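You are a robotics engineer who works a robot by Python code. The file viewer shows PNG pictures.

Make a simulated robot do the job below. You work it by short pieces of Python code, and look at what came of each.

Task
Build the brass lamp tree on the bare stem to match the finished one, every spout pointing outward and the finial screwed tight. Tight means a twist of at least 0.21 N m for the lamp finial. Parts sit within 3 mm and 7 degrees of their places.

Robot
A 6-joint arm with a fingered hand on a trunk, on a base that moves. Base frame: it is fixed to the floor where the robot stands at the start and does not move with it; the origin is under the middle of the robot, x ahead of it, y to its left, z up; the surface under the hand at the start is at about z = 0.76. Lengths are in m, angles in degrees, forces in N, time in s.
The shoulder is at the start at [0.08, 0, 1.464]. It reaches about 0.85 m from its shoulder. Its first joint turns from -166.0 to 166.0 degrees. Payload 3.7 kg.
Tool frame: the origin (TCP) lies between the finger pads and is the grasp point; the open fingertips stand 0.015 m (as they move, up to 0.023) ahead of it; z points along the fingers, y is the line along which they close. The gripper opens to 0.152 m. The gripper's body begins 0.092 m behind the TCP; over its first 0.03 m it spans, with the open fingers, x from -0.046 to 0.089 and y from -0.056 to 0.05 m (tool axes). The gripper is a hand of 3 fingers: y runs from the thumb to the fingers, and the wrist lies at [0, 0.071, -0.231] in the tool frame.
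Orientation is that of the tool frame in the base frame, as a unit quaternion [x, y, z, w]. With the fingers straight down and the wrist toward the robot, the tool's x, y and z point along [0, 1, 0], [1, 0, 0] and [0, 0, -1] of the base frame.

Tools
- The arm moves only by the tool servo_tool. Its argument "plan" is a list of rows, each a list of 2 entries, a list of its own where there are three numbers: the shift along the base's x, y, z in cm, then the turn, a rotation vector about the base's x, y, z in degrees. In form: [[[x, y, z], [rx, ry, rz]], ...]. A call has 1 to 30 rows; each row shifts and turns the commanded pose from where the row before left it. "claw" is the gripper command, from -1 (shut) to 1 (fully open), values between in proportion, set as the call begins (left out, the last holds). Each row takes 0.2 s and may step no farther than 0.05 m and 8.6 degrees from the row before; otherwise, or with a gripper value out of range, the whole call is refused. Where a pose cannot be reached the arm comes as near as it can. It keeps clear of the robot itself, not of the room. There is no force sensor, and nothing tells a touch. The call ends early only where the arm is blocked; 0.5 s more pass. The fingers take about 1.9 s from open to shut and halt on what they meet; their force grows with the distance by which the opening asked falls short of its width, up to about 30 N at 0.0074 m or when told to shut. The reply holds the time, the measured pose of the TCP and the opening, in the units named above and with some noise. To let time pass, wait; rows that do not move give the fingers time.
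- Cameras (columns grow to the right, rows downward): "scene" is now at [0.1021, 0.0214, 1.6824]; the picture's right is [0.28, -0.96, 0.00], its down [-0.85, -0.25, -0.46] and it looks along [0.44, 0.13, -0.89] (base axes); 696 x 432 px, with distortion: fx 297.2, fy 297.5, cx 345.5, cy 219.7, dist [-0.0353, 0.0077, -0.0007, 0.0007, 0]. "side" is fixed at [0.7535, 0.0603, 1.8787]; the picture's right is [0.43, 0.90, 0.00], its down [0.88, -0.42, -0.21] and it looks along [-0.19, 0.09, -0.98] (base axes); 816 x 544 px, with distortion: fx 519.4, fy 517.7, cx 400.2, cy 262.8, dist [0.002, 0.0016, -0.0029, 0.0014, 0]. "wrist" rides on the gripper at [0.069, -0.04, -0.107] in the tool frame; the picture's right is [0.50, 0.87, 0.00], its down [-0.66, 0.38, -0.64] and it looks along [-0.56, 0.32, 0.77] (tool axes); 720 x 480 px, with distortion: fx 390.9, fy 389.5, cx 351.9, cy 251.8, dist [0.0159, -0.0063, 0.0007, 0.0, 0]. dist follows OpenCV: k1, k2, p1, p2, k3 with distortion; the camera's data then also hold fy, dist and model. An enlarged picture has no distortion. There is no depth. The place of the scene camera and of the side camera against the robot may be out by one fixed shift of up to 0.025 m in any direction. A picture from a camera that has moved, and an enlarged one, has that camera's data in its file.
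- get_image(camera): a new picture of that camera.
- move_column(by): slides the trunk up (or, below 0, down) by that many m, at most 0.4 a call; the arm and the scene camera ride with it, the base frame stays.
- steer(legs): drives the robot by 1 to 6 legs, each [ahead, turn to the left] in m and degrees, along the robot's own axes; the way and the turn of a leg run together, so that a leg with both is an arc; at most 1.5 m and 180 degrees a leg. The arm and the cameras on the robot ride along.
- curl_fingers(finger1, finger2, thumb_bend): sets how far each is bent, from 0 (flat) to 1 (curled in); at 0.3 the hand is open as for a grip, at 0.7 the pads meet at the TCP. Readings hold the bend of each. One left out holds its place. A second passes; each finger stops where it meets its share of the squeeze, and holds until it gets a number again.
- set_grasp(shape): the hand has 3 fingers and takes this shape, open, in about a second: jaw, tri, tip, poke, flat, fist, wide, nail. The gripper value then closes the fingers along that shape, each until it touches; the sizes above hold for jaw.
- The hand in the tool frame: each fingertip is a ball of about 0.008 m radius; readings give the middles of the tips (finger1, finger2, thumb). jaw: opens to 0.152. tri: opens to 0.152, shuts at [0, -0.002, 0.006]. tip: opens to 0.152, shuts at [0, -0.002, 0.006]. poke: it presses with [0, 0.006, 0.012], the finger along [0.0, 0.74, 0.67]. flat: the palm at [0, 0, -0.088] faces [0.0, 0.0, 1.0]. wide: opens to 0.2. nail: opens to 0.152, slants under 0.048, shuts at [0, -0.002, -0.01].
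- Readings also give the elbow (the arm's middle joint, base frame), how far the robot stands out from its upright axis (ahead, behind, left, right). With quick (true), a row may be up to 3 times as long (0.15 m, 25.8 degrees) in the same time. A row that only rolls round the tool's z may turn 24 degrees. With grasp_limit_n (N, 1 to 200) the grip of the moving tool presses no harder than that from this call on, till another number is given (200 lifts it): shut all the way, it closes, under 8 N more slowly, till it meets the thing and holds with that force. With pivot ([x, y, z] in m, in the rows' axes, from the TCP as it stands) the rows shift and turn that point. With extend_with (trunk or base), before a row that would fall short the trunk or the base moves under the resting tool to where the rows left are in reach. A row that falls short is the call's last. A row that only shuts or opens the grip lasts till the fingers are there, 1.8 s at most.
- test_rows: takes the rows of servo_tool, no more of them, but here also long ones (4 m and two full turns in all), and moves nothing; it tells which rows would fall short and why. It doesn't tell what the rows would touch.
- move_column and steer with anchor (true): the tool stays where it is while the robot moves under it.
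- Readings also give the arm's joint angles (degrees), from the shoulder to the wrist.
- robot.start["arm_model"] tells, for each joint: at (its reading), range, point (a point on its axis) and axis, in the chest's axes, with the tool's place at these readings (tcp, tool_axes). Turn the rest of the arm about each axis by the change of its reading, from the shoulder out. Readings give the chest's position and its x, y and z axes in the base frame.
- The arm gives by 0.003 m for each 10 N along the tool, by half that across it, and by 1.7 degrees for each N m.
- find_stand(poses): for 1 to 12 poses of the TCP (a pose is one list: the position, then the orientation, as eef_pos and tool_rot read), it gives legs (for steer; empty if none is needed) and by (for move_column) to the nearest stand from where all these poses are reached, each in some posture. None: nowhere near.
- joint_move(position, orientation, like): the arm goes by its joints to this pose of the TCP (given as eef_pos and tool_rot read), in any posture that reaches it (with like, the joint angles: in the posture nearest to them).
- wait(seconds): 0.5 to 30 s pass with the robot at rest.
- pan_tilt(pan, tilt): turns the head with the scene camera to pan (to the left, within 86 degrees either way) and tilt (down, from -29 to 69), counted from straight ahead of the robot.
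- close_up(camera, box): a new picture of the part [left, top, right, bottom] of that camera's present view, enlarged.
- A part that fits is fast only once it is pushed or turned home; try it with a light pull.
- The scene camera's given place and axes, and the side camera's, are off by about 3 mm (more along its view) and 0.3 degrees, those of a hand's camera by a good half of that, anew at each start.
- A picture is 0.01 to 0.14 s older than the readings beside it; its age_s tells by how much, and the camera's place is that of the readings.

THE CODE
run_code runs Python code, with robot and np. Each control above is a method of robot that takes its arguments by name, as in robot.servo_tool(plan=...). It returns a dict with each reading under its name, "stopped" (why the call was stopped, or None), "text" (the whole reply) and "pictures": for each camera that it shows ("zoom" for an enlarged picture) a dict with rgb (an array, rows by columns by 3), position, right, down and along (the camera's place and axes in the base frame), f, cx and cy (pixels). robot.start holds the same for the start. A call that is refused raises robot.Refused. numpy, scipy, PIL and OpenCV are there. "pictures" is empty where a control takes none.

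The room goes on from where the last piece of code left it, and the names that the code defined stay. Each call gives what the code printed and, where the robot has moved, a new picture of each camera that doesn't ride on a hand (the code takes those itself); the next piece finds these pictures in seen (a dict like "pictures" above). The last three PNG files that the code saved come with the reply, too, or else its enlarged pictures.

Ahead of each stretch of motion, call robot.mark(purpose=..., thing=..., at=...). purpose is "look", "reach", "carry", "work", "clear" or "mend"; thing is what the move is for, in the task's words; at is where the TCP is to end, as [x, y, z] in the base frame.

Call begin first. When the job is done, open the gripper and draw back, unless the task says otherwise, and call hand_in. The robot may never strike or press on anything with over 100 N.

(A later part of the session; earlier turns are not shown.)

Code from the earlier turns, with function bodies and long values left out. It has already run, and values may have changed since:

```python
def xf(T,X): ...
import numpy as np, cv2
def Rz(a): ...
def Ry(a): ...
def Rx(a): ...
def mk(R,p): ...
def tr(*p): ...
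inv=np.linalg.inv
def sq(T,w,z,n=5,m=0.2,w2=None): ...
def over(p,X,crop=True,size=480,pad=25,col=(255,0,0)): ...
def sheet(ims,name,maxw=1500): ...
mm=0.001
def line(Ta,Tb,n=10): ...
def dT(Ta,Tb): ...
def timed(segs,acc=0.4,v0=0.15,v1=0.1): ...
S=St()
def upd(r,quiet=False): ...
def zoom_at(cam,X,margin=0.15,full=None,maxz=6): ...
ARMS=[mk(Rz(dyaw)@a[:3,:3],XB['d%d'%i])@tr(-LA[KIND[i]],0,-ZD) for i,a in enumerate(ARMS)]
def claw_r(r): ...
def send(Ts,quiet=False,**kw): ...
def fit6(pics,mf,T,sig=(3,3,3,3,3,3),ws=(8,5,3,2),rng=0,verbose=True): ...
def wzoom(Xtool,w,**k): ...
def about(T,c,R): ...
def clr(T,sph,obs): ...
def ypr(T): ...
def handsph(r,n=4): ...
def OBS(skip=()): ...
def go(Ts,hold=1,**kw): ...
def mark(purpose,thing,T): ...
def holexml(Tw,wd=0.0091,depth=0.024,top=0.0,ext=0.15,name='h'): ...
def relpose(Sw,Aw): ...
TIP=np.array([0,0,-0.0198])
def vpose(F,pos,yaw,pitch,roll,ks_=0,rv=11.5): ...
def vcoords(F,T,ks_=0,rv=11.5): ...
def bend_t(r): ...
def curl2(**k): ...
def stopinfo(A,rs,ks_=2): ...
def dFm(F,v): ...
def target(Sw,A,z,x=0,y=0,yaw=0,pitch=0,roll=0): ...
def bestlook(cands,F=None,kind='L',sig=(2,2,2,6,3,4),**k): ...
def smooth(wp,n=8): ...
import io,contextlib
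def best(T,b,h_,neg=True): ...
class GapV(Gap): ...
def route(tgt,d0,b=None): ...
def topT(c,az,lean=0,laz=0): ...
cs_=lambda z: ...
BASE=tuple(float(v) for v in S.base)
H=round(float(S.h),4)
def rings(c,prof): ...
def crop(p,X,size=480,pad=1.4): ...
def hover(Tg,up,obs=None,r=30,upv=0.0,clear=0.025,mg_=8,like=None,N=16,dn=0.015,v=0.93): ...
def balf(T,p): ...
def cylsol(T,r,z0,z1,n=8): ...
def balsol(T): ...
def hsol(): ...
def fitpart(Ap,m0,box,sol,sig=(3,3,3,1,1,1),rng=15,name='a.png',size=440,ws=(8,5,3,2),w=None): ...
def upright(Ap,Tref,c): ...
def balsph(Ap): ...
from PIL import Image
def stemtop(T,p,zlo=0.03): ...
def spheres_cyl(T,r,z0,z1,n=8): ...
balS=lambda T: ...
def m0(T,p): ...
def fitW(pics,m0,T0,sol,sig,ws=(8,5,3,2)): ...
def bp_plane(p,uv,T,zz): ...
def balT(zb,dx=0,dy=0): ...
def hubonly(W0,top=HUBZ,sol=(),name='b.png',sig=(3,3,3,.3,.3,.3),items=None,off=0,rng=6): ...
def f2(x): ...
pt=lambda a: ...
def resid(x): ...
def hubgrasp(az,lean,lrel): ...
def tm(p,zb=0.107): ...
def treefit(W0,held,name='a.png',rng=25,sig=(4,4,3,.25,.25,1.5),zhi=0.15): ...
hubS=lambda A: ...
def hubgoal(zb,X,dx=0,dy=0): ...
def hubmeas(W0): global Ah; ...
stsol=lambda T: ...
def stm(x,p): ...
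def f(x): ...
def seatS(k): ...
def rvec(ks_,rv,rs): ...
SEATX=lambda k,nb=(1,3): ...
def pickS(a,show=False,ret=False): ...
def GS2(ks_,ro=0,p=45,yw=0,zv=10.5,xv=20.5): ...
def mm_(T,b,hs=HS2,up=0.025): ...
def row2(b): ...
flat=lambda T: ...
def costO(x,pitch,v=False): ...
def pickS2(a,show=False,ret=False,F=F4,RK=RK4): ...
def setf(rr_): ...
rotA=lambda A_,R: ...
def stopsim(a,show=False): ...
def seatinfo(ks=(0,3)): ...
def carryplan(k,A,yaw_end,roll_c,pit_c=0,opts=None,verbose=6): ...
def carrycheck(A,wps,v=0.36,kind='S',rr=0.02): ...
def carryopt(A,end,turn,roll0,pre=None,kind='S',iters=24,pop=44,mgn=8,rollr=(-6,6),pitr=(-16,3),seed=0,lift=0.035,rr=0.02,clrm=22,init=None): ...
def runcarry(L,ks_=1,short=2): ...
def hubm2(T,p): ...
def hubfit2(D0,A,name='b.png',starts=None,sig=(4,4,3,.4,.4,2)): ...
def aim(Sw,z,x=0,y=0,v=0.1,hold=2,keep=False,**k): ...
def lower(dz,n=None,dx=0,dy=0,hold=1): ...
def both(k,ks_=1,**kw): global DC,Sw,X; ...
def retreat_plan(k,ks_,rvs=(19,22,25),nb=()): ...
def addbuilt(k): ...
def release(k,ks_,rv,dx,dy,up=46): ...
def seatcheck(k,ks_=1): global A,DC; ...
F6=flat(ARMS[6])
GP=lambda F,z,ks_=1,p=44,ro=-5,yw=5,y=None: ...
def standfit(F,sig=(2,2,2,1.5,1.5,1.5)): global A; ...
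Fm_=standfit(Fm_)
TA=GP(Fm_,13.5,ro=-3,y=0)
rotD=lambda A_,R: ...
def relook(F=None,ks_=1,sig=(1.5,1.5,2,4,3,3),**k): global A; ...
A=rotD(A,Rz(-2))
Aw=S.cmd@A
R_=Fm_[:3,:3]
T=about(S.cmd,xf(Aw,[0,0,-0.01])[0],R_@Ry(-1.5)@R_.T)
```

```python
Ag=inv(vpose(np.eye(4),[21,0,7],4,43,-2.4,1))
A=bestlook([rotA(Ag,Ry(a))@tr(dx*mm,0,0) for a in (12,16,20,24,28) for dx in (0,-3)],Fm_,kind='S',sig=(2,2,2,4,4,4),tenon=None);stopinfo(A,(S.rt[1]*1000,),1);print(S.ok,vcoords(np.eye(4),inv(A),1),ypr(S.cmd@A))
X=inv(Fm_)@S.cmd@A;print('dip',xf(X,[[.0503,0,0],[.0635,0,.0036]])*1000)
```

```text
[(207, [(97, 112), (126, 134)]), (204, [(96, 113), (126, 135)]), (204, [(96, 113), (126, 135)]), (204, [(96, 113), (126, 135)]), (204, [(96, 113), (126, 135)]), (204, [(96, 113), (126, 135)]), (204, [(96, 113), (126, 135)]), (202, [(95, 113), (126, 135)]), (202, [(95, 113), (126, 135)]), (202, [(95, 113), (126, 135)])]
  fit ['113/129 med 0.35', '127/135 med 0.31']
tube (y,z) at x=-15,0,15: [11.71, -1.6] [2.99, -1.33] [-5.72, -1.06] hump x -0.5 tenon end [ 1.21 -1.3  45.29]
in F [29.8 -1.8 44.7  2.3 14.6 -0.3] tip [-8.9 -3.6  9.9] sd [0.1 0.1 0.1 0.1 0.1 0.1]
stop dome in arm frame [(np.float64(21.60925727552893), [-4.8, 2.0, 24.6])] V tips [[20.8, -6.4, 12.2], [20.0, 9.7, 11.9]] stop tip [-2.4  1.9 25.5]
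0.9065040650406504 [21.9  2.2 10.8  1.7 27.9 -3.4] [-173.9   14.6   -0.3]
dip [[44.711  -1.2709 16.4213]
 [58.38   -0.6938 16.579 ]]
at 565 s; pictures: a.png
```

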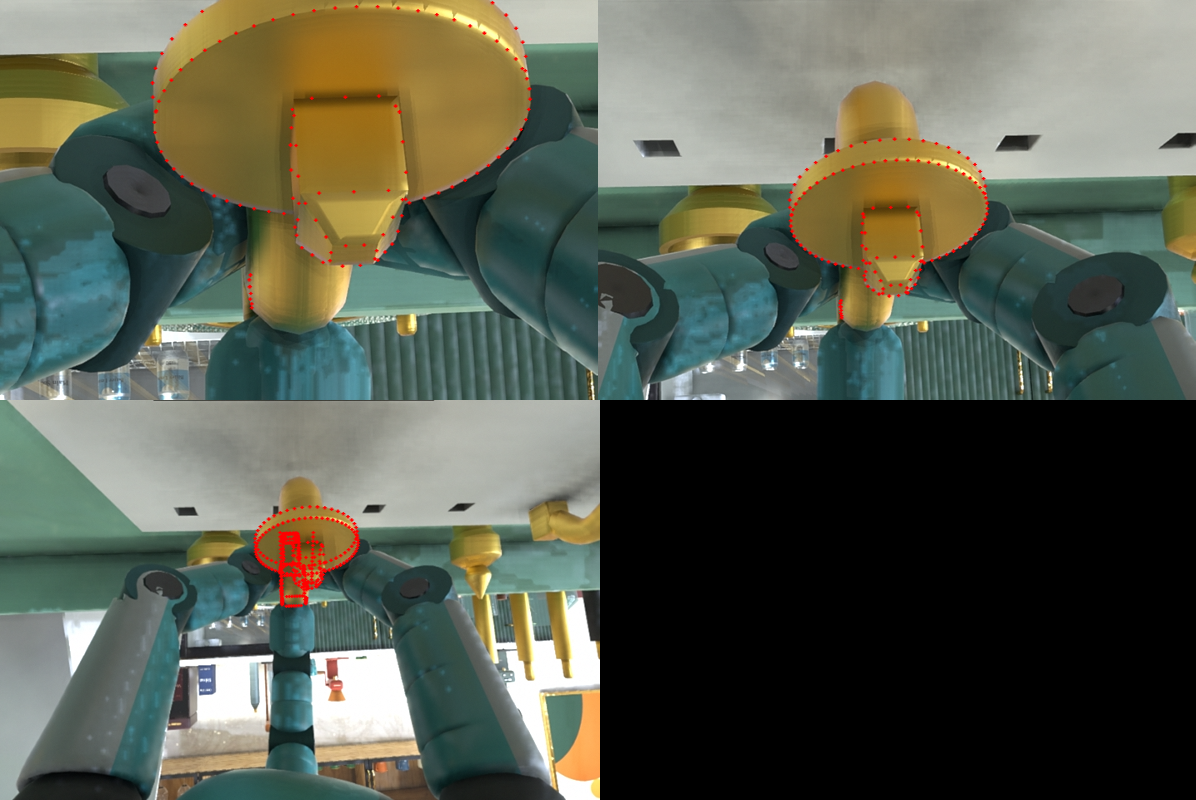

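```python
Fh=Fm_@tr(-0.0008,-0.0018,0)
T1=target(Fh,A,5,x=-3.5,pitch=7);print(dT(S.cmd,T1),best(T1,BASE,H)[0])
r=go(timed([(line(S.cmd,T1),0.25)],acc=0.08,v0=0.08,v1=0.06),hold=1,grasp_limit_n=18)
relook(Fm_,1,tenon=None)
curl2(finger1=0.705,finger2=bend_t(16.5),thumb_bend=0.708)
A0=A.copy();A=bestlook([rotA(A0,Ry(-a))@tr(0,0,dz*mm) for a in (0,5,10,15) for dz in (0,2)],Fm_,kind='S',sig=(2,2,2,4,4,4),tenon=None);stopinfo(A,(S.rt[1]*1000,),1);print(S.ok,vcoords(np.eye(4),inv(A),1),ypr(S.cmd@A));seatinfo((3,))
```

```text
(array([ 0.0001, -0.0004, -0.0014]), array([-0.9117,  7.5445, -2.3946])) 58.05623836915696
t=566.9 stop: None pos [0.7185, -0.1747, 0.8267] q [66.4, -2.7, 79.0, -3.4, -43.6, -114.4] h 1.4788 w 0.0084 bend [0.64, 0.63, 0.69] r [15.9, 21.5, 10.8] z [9.1, 5.9, 7.3]
   meas-cmd mm [-1.3 -2.  -0.5] deg [-0.21  0.02  0.08]
ok 0.39 change [ 6.8 -3.8 -9.6  1.5 -8.9  5.8] grip [18.6  4.8 17.7 -3.5 36.7 -5.1] r [15.9 21.5 10.8] world [-170.5   -1.9    1.8]
t=567.8 stop: None pos [0.7185, -0.1748, 0.8267] q [66.4, -2.7, 79.0, -3.3, -43.6, -114.4] h 1.4788 w 0.0073 bend [0.64, 0.65, 0.7] r [17.1, 17.5, 7.9] z [9.3, 7.8, 7.0]
[[0.015, 0.0083, 0.0093], [-0.0149, 0.0092, 0.0078], [0.0002, -0.0079, 0.007]] meas-cmd [-1.3 -2.1 -0.5]
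[(8, [(51, 130), (61, 130)]), (7, [(50, 130), (61, 130)]), (-4, [(44, 130), (61, 130)]), (-9, [(42, 129), (59, 129)]), (-9, [(42, 129), (59, 129)]), (-18, [(43, 127), (51, 127)]), (-25, [(39, 127), (51, 127)]), (-29, [(37, 129), (52, 129)])]
  fit ['51/131 med 0.57', '58/131 med 0.87']
tube (y,z) at x=-15,0,15: [21.82, 9.33] [7.81, 6.02] [-6.2, 2.72] hump x 5.0 tenon end [ 9.18 -9.56 49.85]
in F [29.9 -3.4 38.6  8.8 -2.5 11.4] tip [ 2.   1.  -5.2] sd [0.2 0.5 0.2 0.1 0.2 0.4]
stop dome in arm frame [(np.float64(17.51142484208524), [-0.1, 9.9, 31.8])] V tips [[19.6, -11.2, 18.8], [19.7, 10.9, 17.8]] stop tip [ 1.4  9.1 31.3]
0.4307692307692308 [ 20.5   3.9  17.2  -6.8  36.1 -14.8] [-167.4   -2.5   11.4]
3 [(1.479, 22, 17), (1.46, 18, 13), (1.44, 14, 9), (1.4, 6, 1), (1.36, -1, -5)]
[{'ns': 6.0, 'ns2': 9.1}, {'ns': 6.4, 'ns2': 9.1}, {'ns': 8.3, 'ns2': 9.1}]
at 568 s; pictures: scene, side, a.png
```

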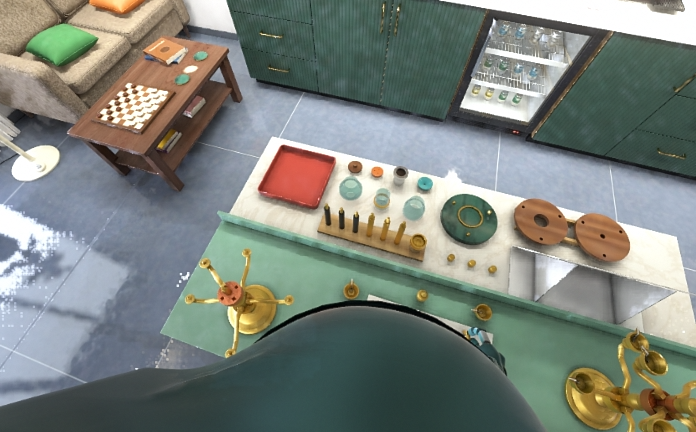

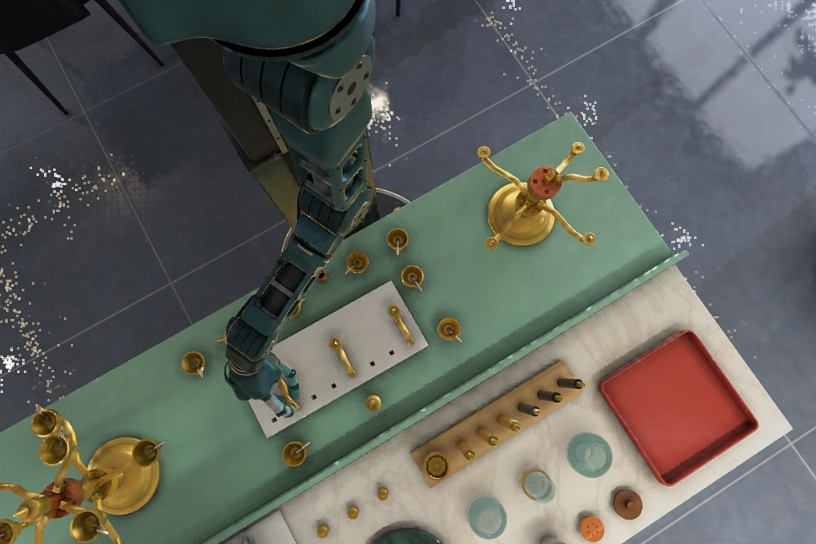

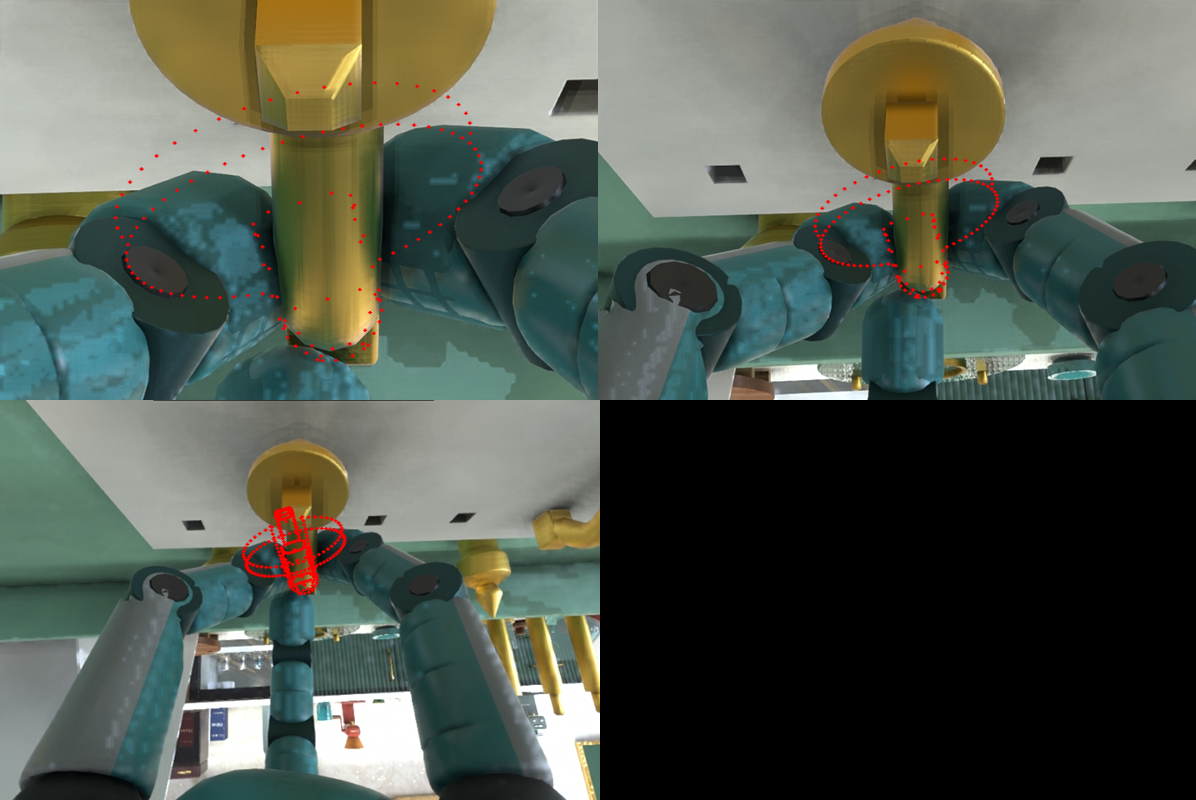

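```python
cands=[inv(S.cmd)@Fm_@tr(dx*mm,dy*mm,dz*mm)@mk(Rz(yw)@Ry(p),[0,0,0]) for p,dz,dx in ((18,22,0),(22,25,0),(26,27,0),(22,22,-3),(14,19,0),(30,30,0)) for dy,yw in ((-2,0),(-5,3))]
A=bestlook(cands,Fm_,kind='S',sig=(3,3,3,4,4,4),tenon=None);stopinfo(A,(S.rt[1]*1000,),1);print(S.ok,vcoords(np.eye(4),inv(A),1),ypr(S.cmd@A))
X=inv(Fm_)@S.cmd@A;print('dip',xf(X,[[.0503,0,0],[.0635,0,.0036],[.004,0,-.0183],[-.004,0,-.0183]])*1000)
z1=zoom_at('side',xf(F6,np.array([[-.03,-.04,0],[.09,.04,0.05],[-.03,.04,0],[.09,-.04,0]])),margin=0.05);Image.fromarray(z1['rgb']).save('b.png')
```

```text
[(228, [(95, 114), (154, 165)]), (228, [(95, 114), (154, 165)]), (228, [(95, 114), (154, 165)]), (228, [(95, 114), (154, 165)]), (228, [(95, 114), (154, 165)]), (228, [(95, 114), (154, 165)]), (228, [(96, 114), (153, 165)]), (223, [(94, 114), (152, 165)]), (223, [(94, 114), (152, 165)]), (223, [(94, 114), (152, 165)]), (223, [(94, 114), (152, 165)]), (223, [(94, 114), (152, 165)])]
  fit ['93/107 med 0.30', '152/165 med 0.28']
tube (y,z) at x=-15,0,15: [15.31, -0.98] [6.09, 1.54] [-3.14, 4.06] hump x 6.3 tenon end [ 5.44  4.96 49.39]
in F [32.4 -3.8 36.5  4.  14.4 -4.1] tip [-5.9 -9.6  1.7] sd [0.1 0.  0.1 0.1 0.1 0. ]
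stop dome in arm frame [(np.float64(17.51142484208524), [-5.3, 6.1, 26.4])] V tips [[19.9, -9.5, 15.2], [17.3, 12.0, 19.5]] stop tip [-3.6  5.5 26.2]
0.8924731182795699 [19.1  5.5 17.6 -2.6 20.6  1.5] [-172.2   14.4   -4.1]
dip [[47.4872 -4.4667  8.3425]
 [61.1149 -3.262   8.5316]
 [-1.6909 -9.1948  2.1993]
 [-9.42   -9.7317  4.1923]]
at 568 s; pictures: a.png, b.png
```

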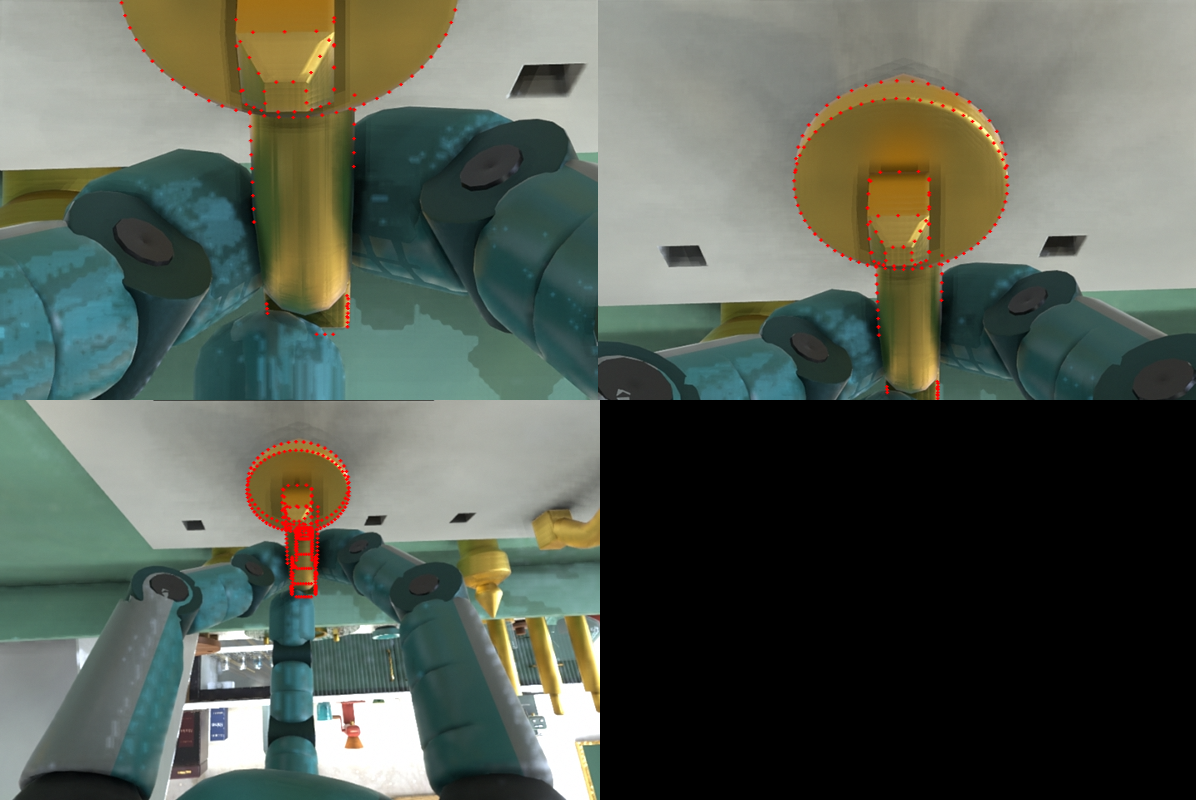

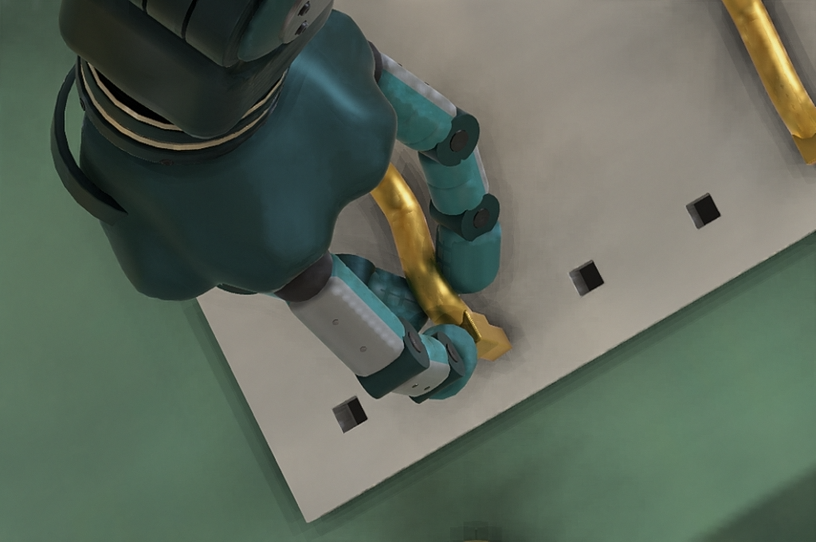

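```python
print([(j,(xf(inv(F6),ARMS[j][:3,3])[0]*1000).round(1).tolist()) for j in range(8)])
lane=lambda F,k:F@tr(0,k*0.0459,0)
def holefit(F0,ks,name='b.png'):
    Ti=inv(S.cmd);w=robot.get_image(camera='wrist')['pictures']['wrist'];T0=Ti@F0
    zz=[wzoom(xf(lane(T0,k),np.array([[-.012,-.012,0],[.012,.012,0],[-.012,.012,0],[.012,-.012,0]])),w) for k in ks]
    m_=lambda T,p:sq(lane(T,ks[[i for i,z in enumerate(zz) if z is p][0]]),0.0091,0,8)
    T1,sd=fit6(zz,m_,T0,sig=(3,3,1.5,.3,.3,1),rng=0,ws=(24,14,8,5,3,2))
    sheet([over(p,m_(T1,p)[0],crop=False,size=300) for p in zz],name,maxw=1400);F1=S.cmd@T1;print('hole in F',(inv(Fm_)@F1)[:3,3].round(5)*1000,ypr(inv(Fm_)@F1),sd.round(2));return F1
Fh=holefit(Fm_@tr(-.0008,-.0018,0),(1,-1,-2))
X=inv(Fh)@S.cmd@A;print('tip',xf(X,TIP)*1000,ypr(X))
```

```text
[(0, [0.1, -275.8, -0.2]), (1, [0.1, -229.8, 0.1]), (2, [-0.0, -183.9, 0.1]), (3, [1.8, -138.2, -0.2]), (4, [0.1, -91.9, -0.3]), (5, [0.0, -46.0, -0.2]), (6, [-0.0, 0.0, 0.0]), (7, [-0.0, 46.0, -0.0])]
  fit ['31/32 med 0.28', '30/32 med 0.28', '31/32 med 0.30']
hole in F [-0.66  0.   -0.5 ] [ 0.1 -0.4 -0.3] [0.07 0.03 0.04 0.04 0.16 0.08]
tip [[-5.2595 -9.6006  2.232 ]] [ 4.  14.8 -3.8]
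at 568 s; pictures: b.png
```

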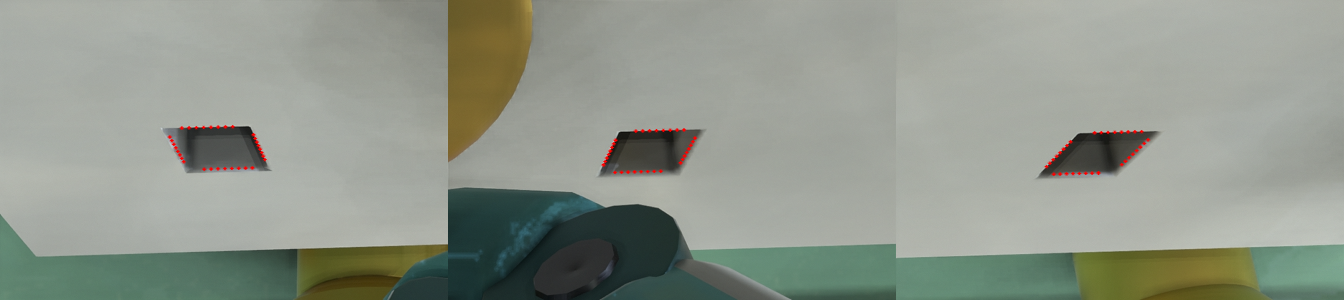

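```python
mark('mend','short arm',target(Fh,A,-18))
T1=target(Fh,A,2.6,x=0.3,y=0,pitch=5,roll=-1,yaw=1);print(dT(S.cmd,T1),best(T1,BASE,H))
Tm_=tr(0,0,0.0012)@line(S.cmd,T1,2)[1]
r=go(timed([(smooth([S.cmd,Tm_,T1],5),0.2)],acc=0.06,v0=0.06,v1=0.05),hold=2)
relook(Fm_,1,tenon=None,sig=(2,2,2,3,3,3));Fh=holefit(Fh,(1,-1,-2));X=inv(Fh)@S.cmd@A;print('tip',xf(X,TIP)*1000,ypr(X))
```

```text
(array([ 0.0018, -0.0058,  0.0047]), array([-3.817 ,  9.4952, -3.3523])) (np.float64(62.74580518360563), array([ 57.2364,  -1.803 ,  81.5133, -22.0452, -52.2542, -97.1771]))
t=570.3 stop: None pos [0.7193, -0.1816, 0.8334] q [57.7, -1.7, 82.0, -21.6, -52.7, -98.3] h 1.4788 w 0.0073 bend [0.64, 0.65, 0.7] r [17.1, 17.5, 7.9] z [9.3, 7.8, 7.0]
   meas-cmd mm [-2.3 -3.1  1.5] deg [0.15 0.19 0.16]
ok 0.91 change [-0.3  0.1  0.2  0.4  0.5 -0.2] grip [19.2  5.6 17.5 -2.4 20.1  1.1] r [17.1 17.5  7.9] world [-175.4    5.    -0.9]
  fit ['29/32 med 0.29', '27/32 med 0.18', '32/32 med 0.33']
hole in F [-0.72 -0.05 -1.81] [-0.  -0.1 -0. ] [0.06 0.03 0.05 0.05 0.16 0.07]
tip [[-0.0676  0.3382  4.1129]] [ 0.9  5.1 -0.9]
at 570 s; pictures: scene, side, a.png, b.png
```

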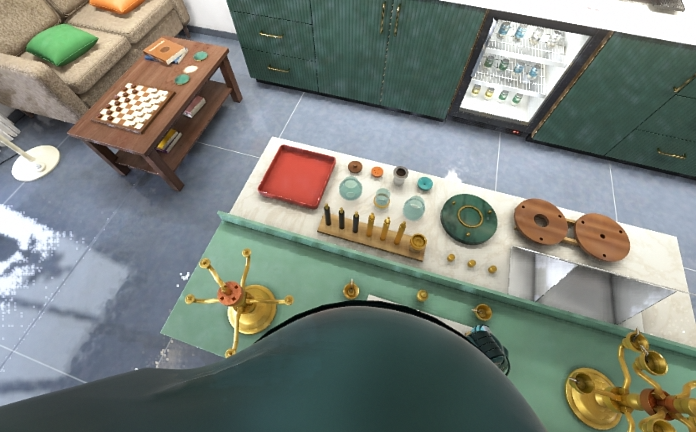

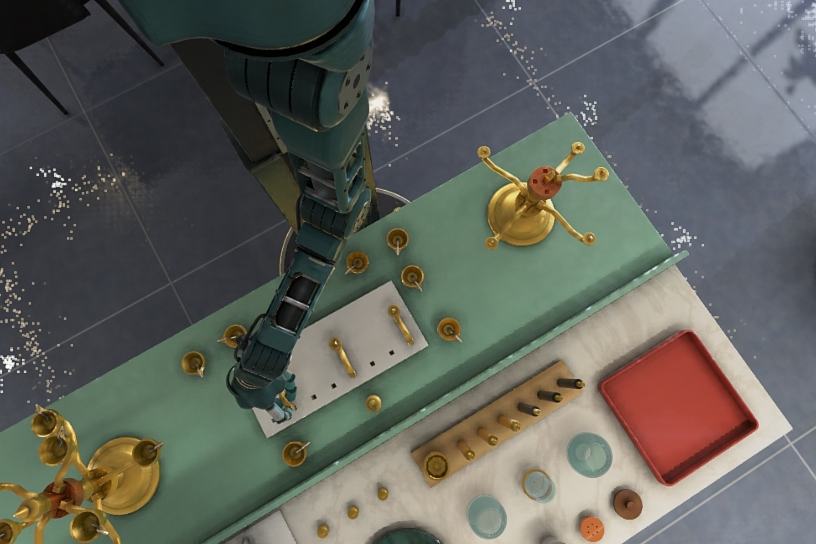

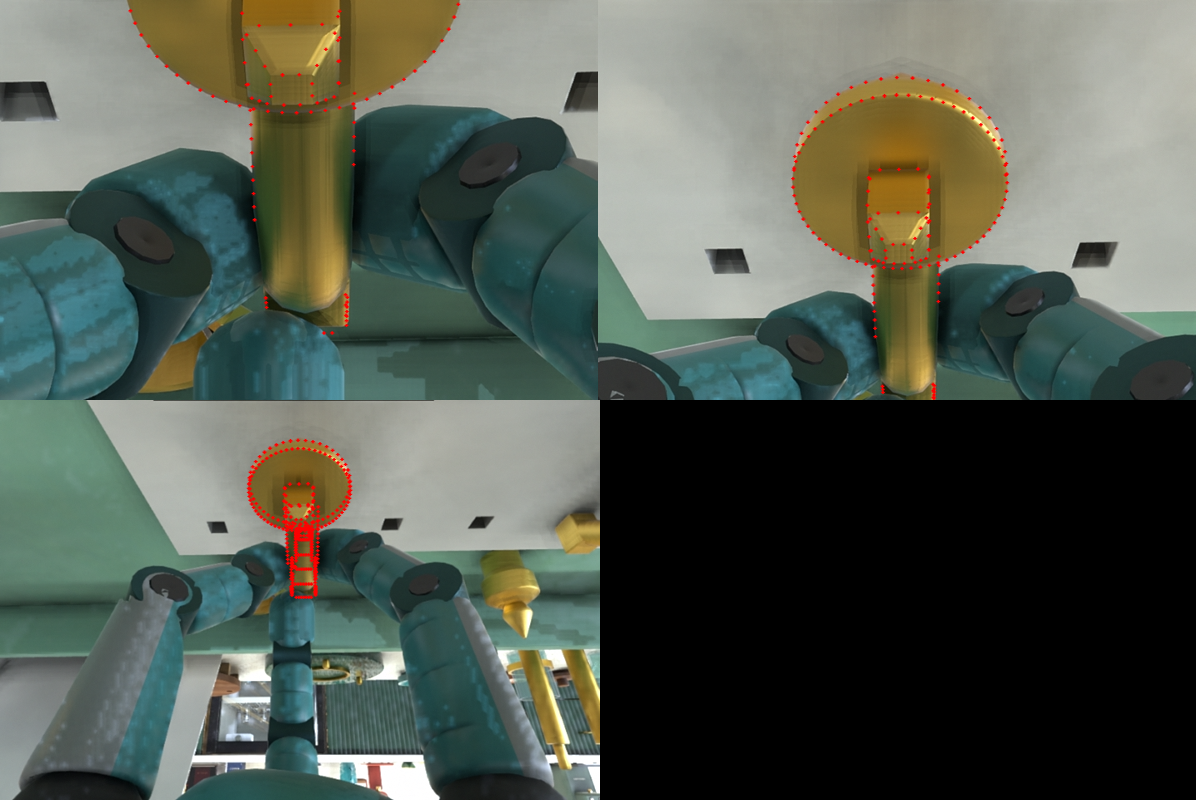

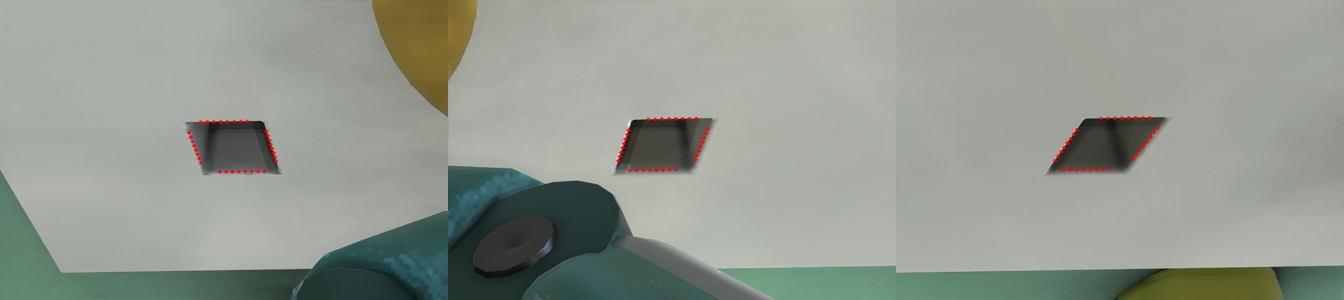

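```python
Ta_=target(Fh,A,-3,x=0.2,y=0,pitch=4,roll=-0.5,yaw=0.5);Tb_=target(Fh,A,-12,x=-0.1,y=0,pitch=3.5,roll=-0.3,yaw=0.3)
r=go(line(S.cmd,Ta_,3)+line(Ta_,Tb_,3)[1:],hold=1)
relook(Fm_,1,tenon=None,sig=(2,2,2,3,3,3));Fh=holefit(Fh,(1,-1,-2));X=inv(Fh)@S.cmd@A;print('tip',xf(X,TIP)*1000,ypr(X))
```

```text
t=571.7 stop: None pos [0.7218, -0.179, 0.8169] q [55.7, -0.7, 77.2, -26.0, -50.7, -92.6] h 1.4788 w 0.0073 bend [0.64, 0.65, 0.7] r [16.9, 17.5, 7.9] z [10.1, 7.8, 7.0]
   meas-cmd mm [-0.9 -1.6  0.5] deg [-0.09 -0.09 -0.19]
ok 0.89 change [-0.1  0.1  0.1 -0.   0.3 -0.2] grip [19.1  5.5 17.5 -2.2 19.8  1.1] r [16.9 17.5  7.9] world [-176.1    3.8   -0.3]
  fit ['31/32 med 0.28', '16/32 med 0.34', '25/32 med 0.27']
hole in F [-0.18  0.24 -1.63] [-0.1 -0.3  0.2] [0.07 0.04 0.05 0.06 0.2  0.08]
tip [[ -0.8722  -0.2234 -12.0366]] [ 0.1  4.1 -0.5]
at 572 s; pictures: scene, side, a.png, b.png
```

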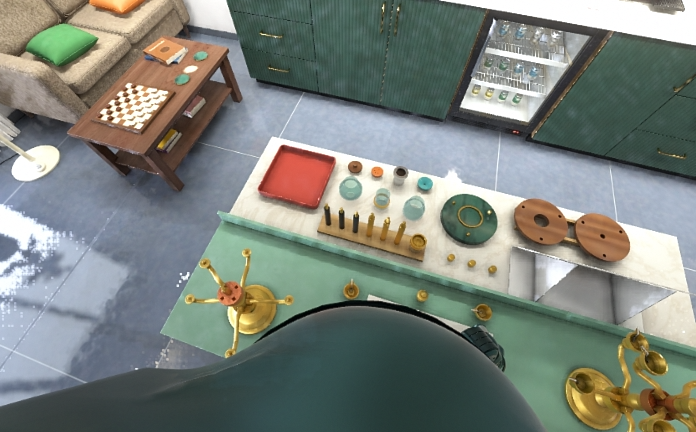

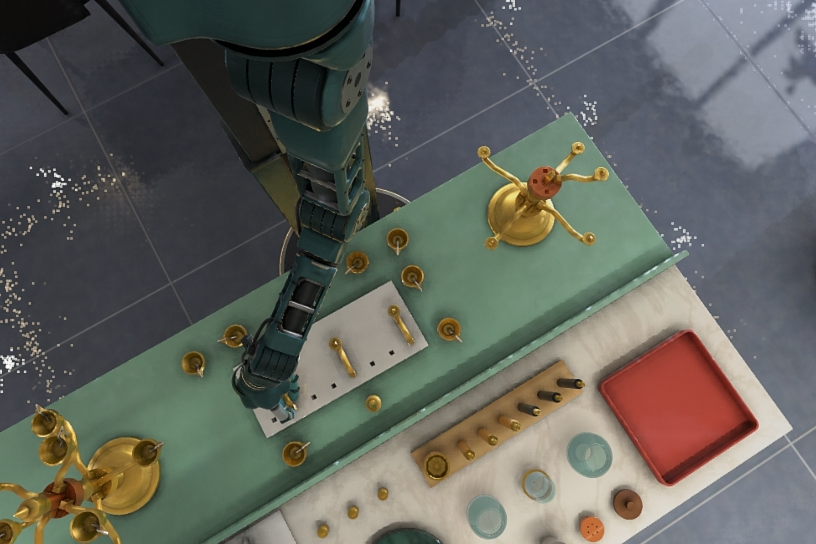

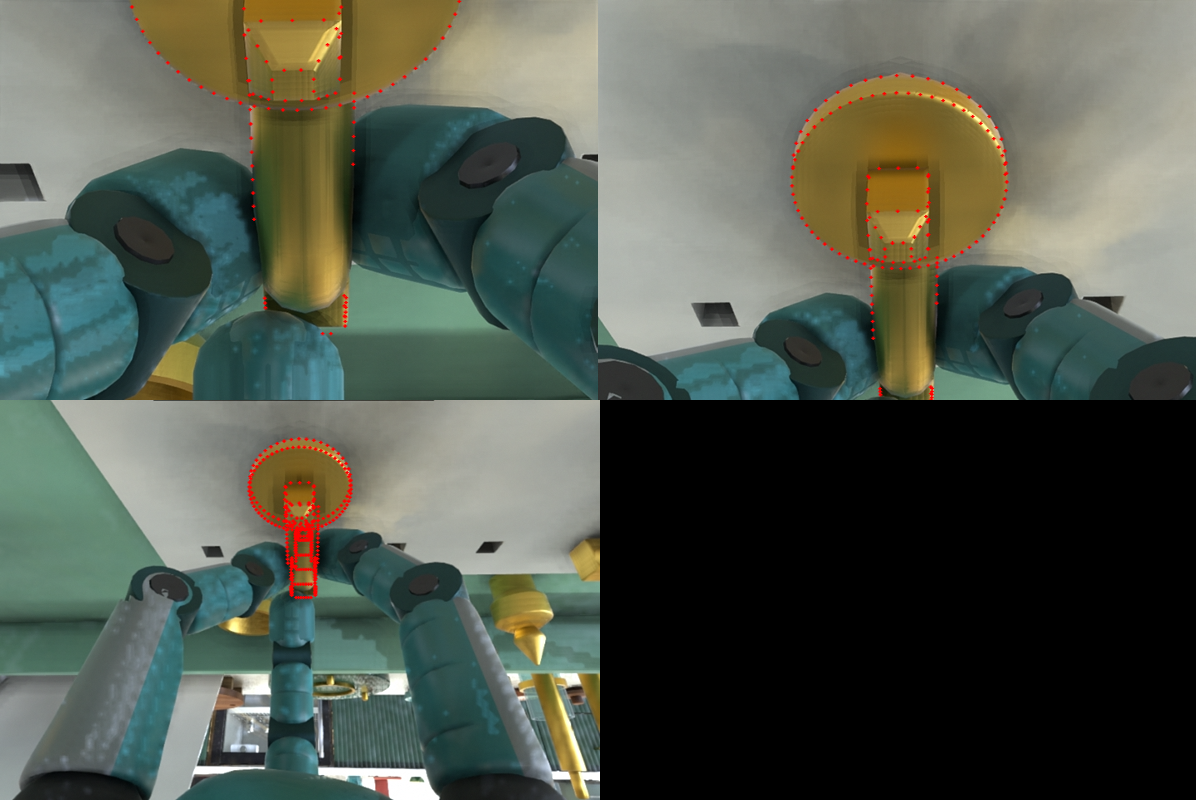

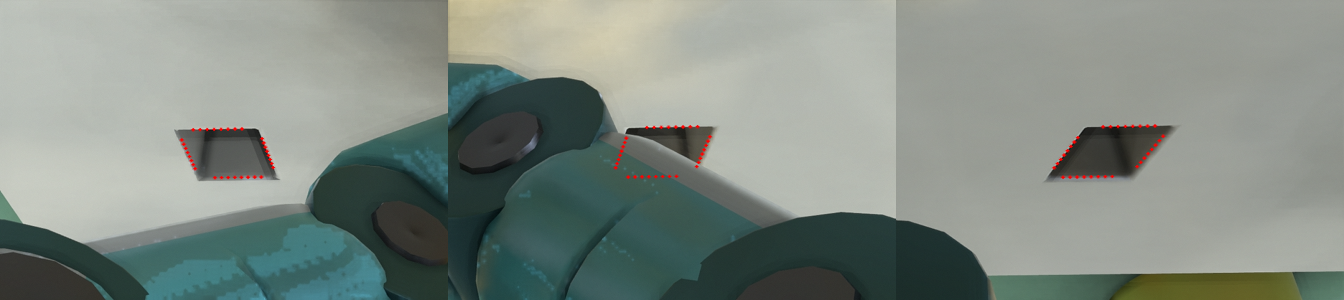

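```python
Fr=flat(Fh);Aj=Fr@tr(0.0003,0,0.0078)@mk(Ry(5),[0,0,0])
TA=Fr@vpose(np.eye(4),[21.3,0.6,14.6],7,46,-3,1);g6r=GapV(holexml(Fr,top=0,ext=0.132).replace('conaffinity="3"','conaffinity="11"'),'S')
path=line(S.cmd,TA,6);print([g6r(T,[23.5,23.5,23.5],None,Aj) for T in path],best(TA,BASE,H)[0],vcoords(Aj,TA,1),clr(TA,handsph(0.02),[o for o in OBS() if o[0][:2] not in('a6','ra')]))
```

```text
[{'part': 1.7, 'h': 11.5}, {'part': 2.6, 'h': 9.8}, {'part': 2.4, 'h': 7.9}, {'part': 2.4, 'h': 5.7}, {'part': 2.4, 'h': 3.6}, {'part': 2.6, 'h': 1.6}, {'part': 2.8, 'h': -0.2}] 26.508081178571615 [20.3  0.6  8.6  6.7 41.  -3.6] (np.float64(21.5), 'c5')
at 572 s; pictures: none, as the robot has not moved
```

```python
TA=tr(0,0,0.0005)@TA
r=send([S.cmd]*4+timed([(line(S.cmd,TA),0.45)],acc=0.12,v0=0.12,v1=0.08)[1:]+[TA]*2,claw=claw_r(0.0235),grasp_limit_n=8)
A=bestlook([inv(S.cmd)@Fr@tr(0,0,dz*mm)@mk(Ry(p),[0,0,0]) for dz,p in ((7.8,5),(0,1.2),(4,4),(7.8,7))],Fr,kind='S',sig=(2,2,2,3,3,3),tenon=None);stopinfo(A,(S.rt[1]*1000,21),1);print(S.ok,vcoords(np.eye(4),inv(A),1))
```

```text
t=576.3 stop: None pos [0.7164, -0.1748, 0.8099] q [76.1, 0.1, 65.8, 26.2, -33.4, -144.5] h 1.4788 w 0.0313 bend [0.62, 0.62, 0.62] r [23.4, 24.8, 23.6] z [6.0, 6.1, 6.0]
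   meas-cmd mm [-1.5 -1.5  1.9] deg [-0.07  0.17 -0.21]
[(191, [(95, 130), (131, 146)]), (191, [(95, 130), (131, 146)]), (191, [(95, 130), (131, 146)]), (191, [(95, 130), (131, 146)])]
  fit ['93/125 med 0.62', '128/146 med 0.30']
tube (y,z) at x=-15,0,15: [7.73, 2.16] [0.46, -1.0] [-6.82, -4.16] hump x -1.4 tenon end [ 7.91 -9.43 44.01]
in F [31.8  0.7 26.5  0.2  6.1 -0.5] tip [ -1.4   0.3 -13.6] sd [0.1 0.  0.1 0.1 0.1 0. ]
stop dome in arm frame [(np.float64(24.79697562203907), [-6.1, -2.0, 32.2]), (21, [-3.2, -1.8, 29.8])] V tips [[26.3, -20.3, 11.1], [22.3, 20.5, 8.3]] stop tip [-3.5 -1.2 32.7]
0.8188405797101449 [19.6 -0.  11.2  6.4 39.9 -3.2]
at 576 s; pictures: scene, side, a.png
```

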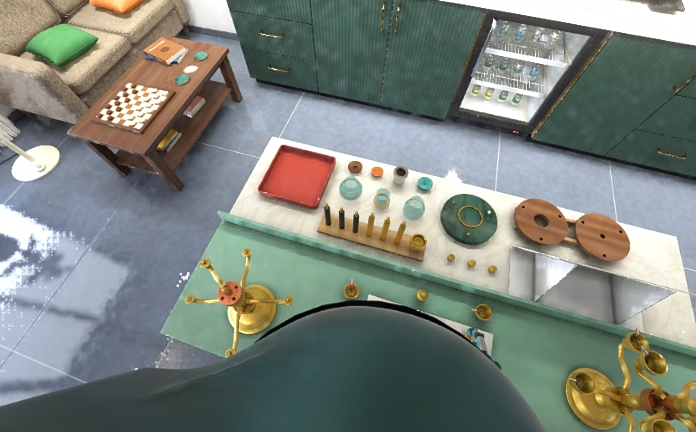

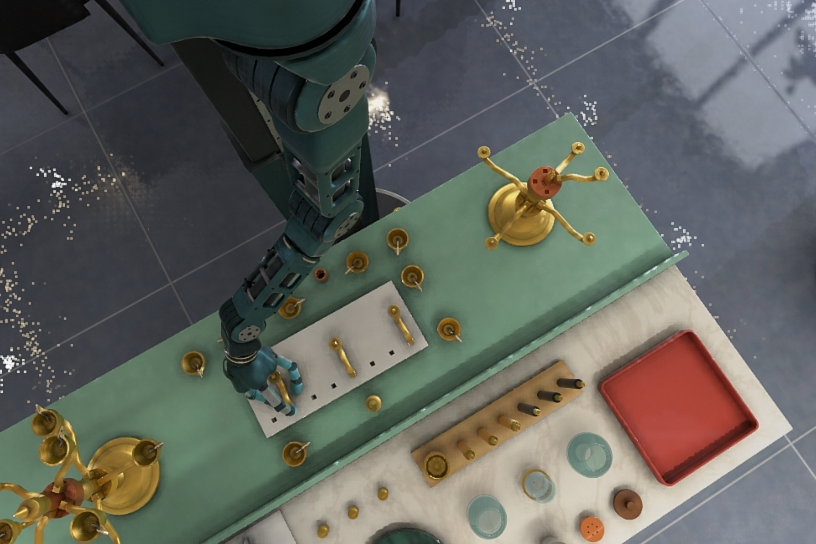

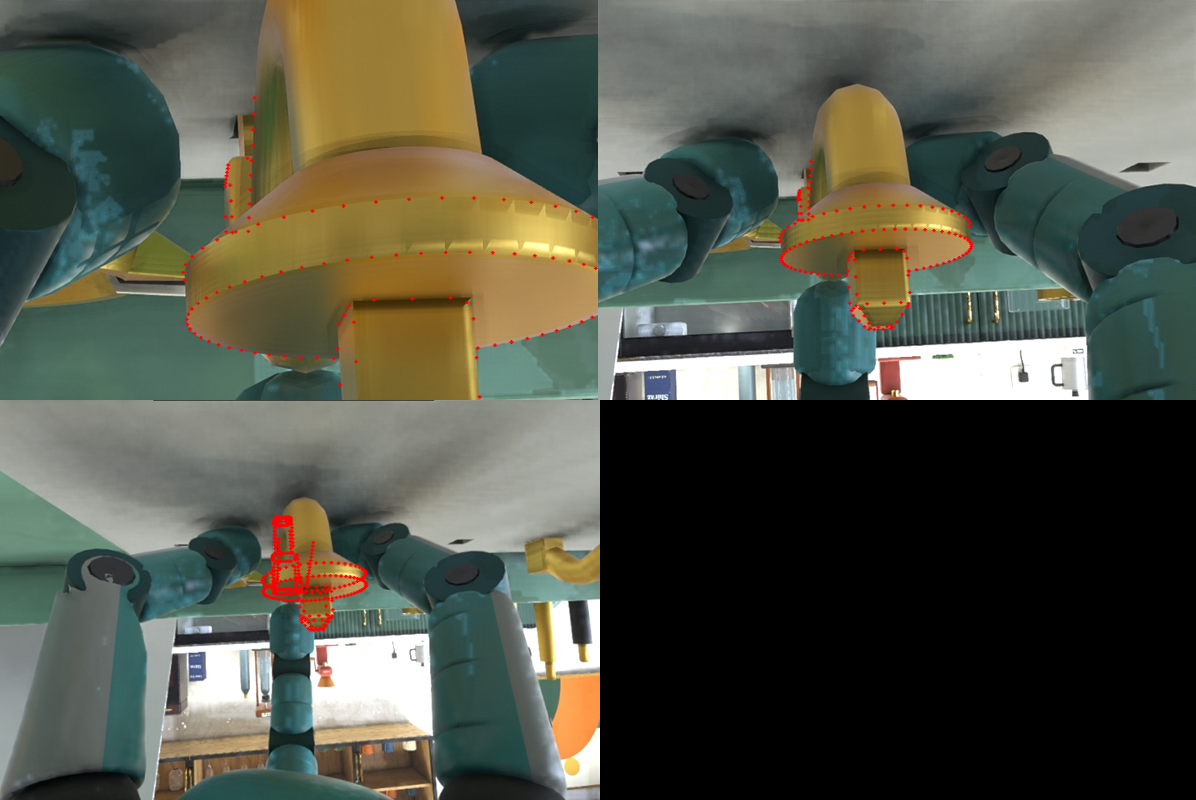

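```python
r=go([S.cmd,dFm(Fr,[0.8,0,-2.2])@S.cmd],hold=1)
curl2(finger1=0.70,thumb_bend=0.70)
upd(robot.wait(seconds=0.5)) if S.rt[[0,2]].max()>0.009 else None
relook(Fr,1,tenon=None,sig=(2,2,2,3,3,3));stopinfo(A,(S.rt[1]*1000,22,21,20),1);print(xf(inv(Fr)@S.cmd@A,TIP)*1000)
```

```text
t=576.8 stop: None pos [0.7161, -0.1756, 0.8074] q [76.2, 0.3, 65.2, 26.8, -32.8, -145.1] h 1.4789 w 0.0313 bend [0.62, 0.62, 0.62] r [23.4, 24.8, 22.4] z [6.0, 6.1, 5.2]
   meas-cmd mm [-1.  -2.2  1.6] deg [-0.3  -0.04 -0.34]
t=578.1 stop: None pos [0.7133, -0.1746, 0.8069] q [76.4, 0.3, 64.8, 26.8, -32.8, -145.4] h 1.4788 w 0.0102 bend [0.66, 0.62, 0.67] r [14.7, 24.8, 14.8] z [8.1, 6.1, 6.9]
[[0.0129, 0.0071, 0.0081], [-0.0217, 0.012, 0.0061], [0.0004, -0.0148, 0.0069]] meas-cmd [-3.8 -1.2  1.1]
t=578.6 stop: None pos [0.7136, -0.1743, 0.8064] q [76.3, 0.4, 64.6, 26.9, -32.8, -145.4] h 1.4787 w 0.0038 bend [0.7, 0.62, 0.69] r [9.5, 24.8, 12.1] z [6.5, 6.1, 6.7]
ok 0.80 change [-1.6  0.8  3.5  0.1  0.1  0.1] grip [21.2 -0.8  7.6  6.3 39.8 -3.4] r [ 9.5 24.8 12.1] world [-176.     6.2   -0.3]
stop dome in arm frame [(np.float64(24.79697562203907), [-4.5, -2.7, 28.7]), (22, [-2.3, -2.6, 26.9]), (21, [-1.6, -2.6, 26.2]), (20, [-0.8, -2.5, 25.6])] V tips [[21.5, -9.2, 10.5], [20.2, 9.5, 8.5]] stop tip [-1.9 -1.9 29.2]
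[[ -1.9261   1.146  -12.1138]]
at 579 s; pictures: scene, side, a.png
```

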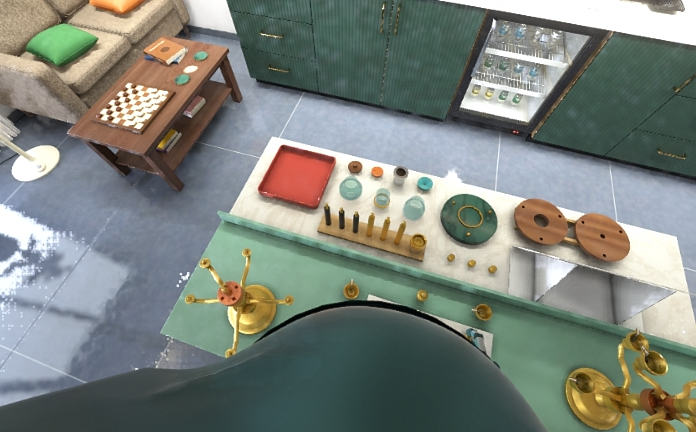

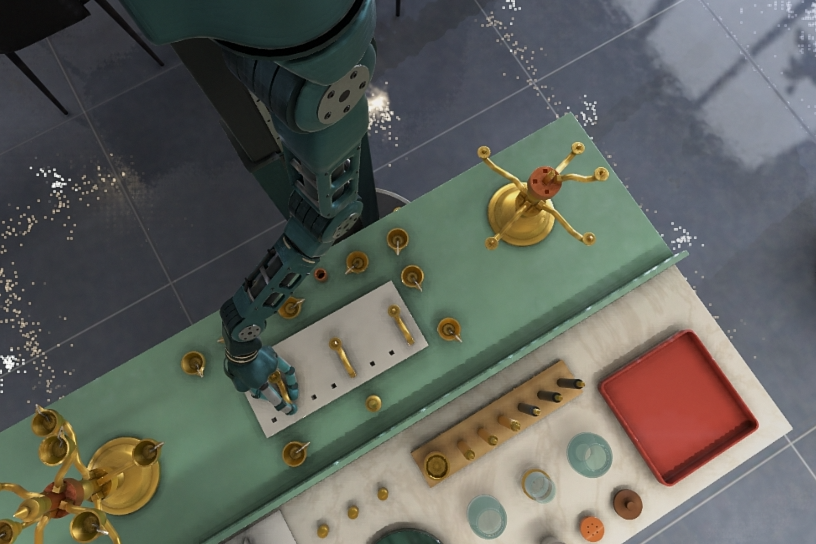

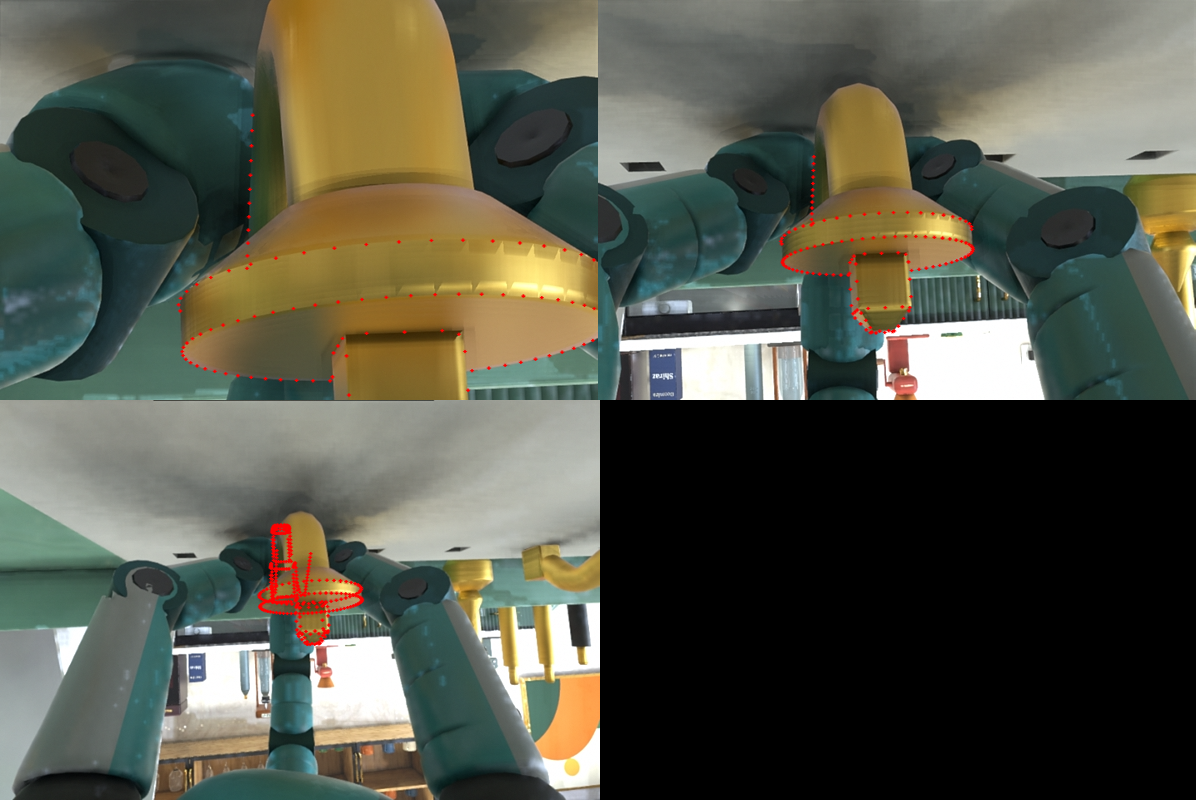

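```python
def reading():
    r=robot.get_image(camera='wrist');upd(r);return r
r=reading();print(S.tips.round(4).tolist())
```

```text
Traceback (most recent call last):
  File "code664", line 3, in <module>
    r=reading();print(S.tips.round(4).tolist())
  File "code664", line 2, in reading
    r=robot.get_image(camera='wrist');upd(r);return r
                                      ~~~^^^
  File "code31", line 4, in upd
    S.r=r;S.T=Tof(r);c=np.array(r['chest position']);ax=np.array(r['chest axes'])
              ~~~^^^
  File "code11", line 2, in Tof
    T=np.eye(4);T[:3,:3]=Ro.from_quat(r['tool_rot']).as_matrix();T[:3,3]=r['eef_pos'];return T
                                      ~^^^^^^^^^^^^
KeyError: 'tool_rot'
at 579 s; pictures: none, as the robot has not moved
```

```python
curl2(finger1=0.70,finger2=bend_t(22),thumb_bend=0.70)
relook(Fr,1,tenon=None,sig=(2,2,2,3,3,3));stopinfo(A,(S.rt[1]*1000,),1);print(xf(inv(Fr)@S.cmd@A,TIP)*1000)
```

```text
t=579.9 stop: None pos [0.7158, -0.1744, 0.8056] q [76.3, 0.4, 64.5, 26.9, -32.7, -145.4] h 1.4788 w 0.0001 bend [0.69, 0.63, 0.7] r [9.3, 21.7, 8.1] z [6.6, 5.8, 6.5]
[[0.0086, 0.0035, 0.0066], [-0.0188, 0.0108, 0.0058], [0.0009, -0.0081, 0.0065]] meas-cmd [-1.3 -1.  -0.2]
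ok 0.87 change [ 0.3 -1.1  0.3  2.  -0.4  0.2] grip [20.9  0.4  7.2  6.1 40.4 -5.3] r [ 9.3 21.7  8.1] world [-175.8    5.8    1.7]
stop dome in arm frame [(np.float64(21.681328372588244), [-2.2, -0.5, 26.4])] V tips [[21.8, -6.9, 9.5], [19.7, 6.8, 8.9]] stop tip [ 0.6 -0.1 27.1]
[[ -1.4464   0.7282 -11.8183]]
at 580 s; pictures: scene, side, a.png
```

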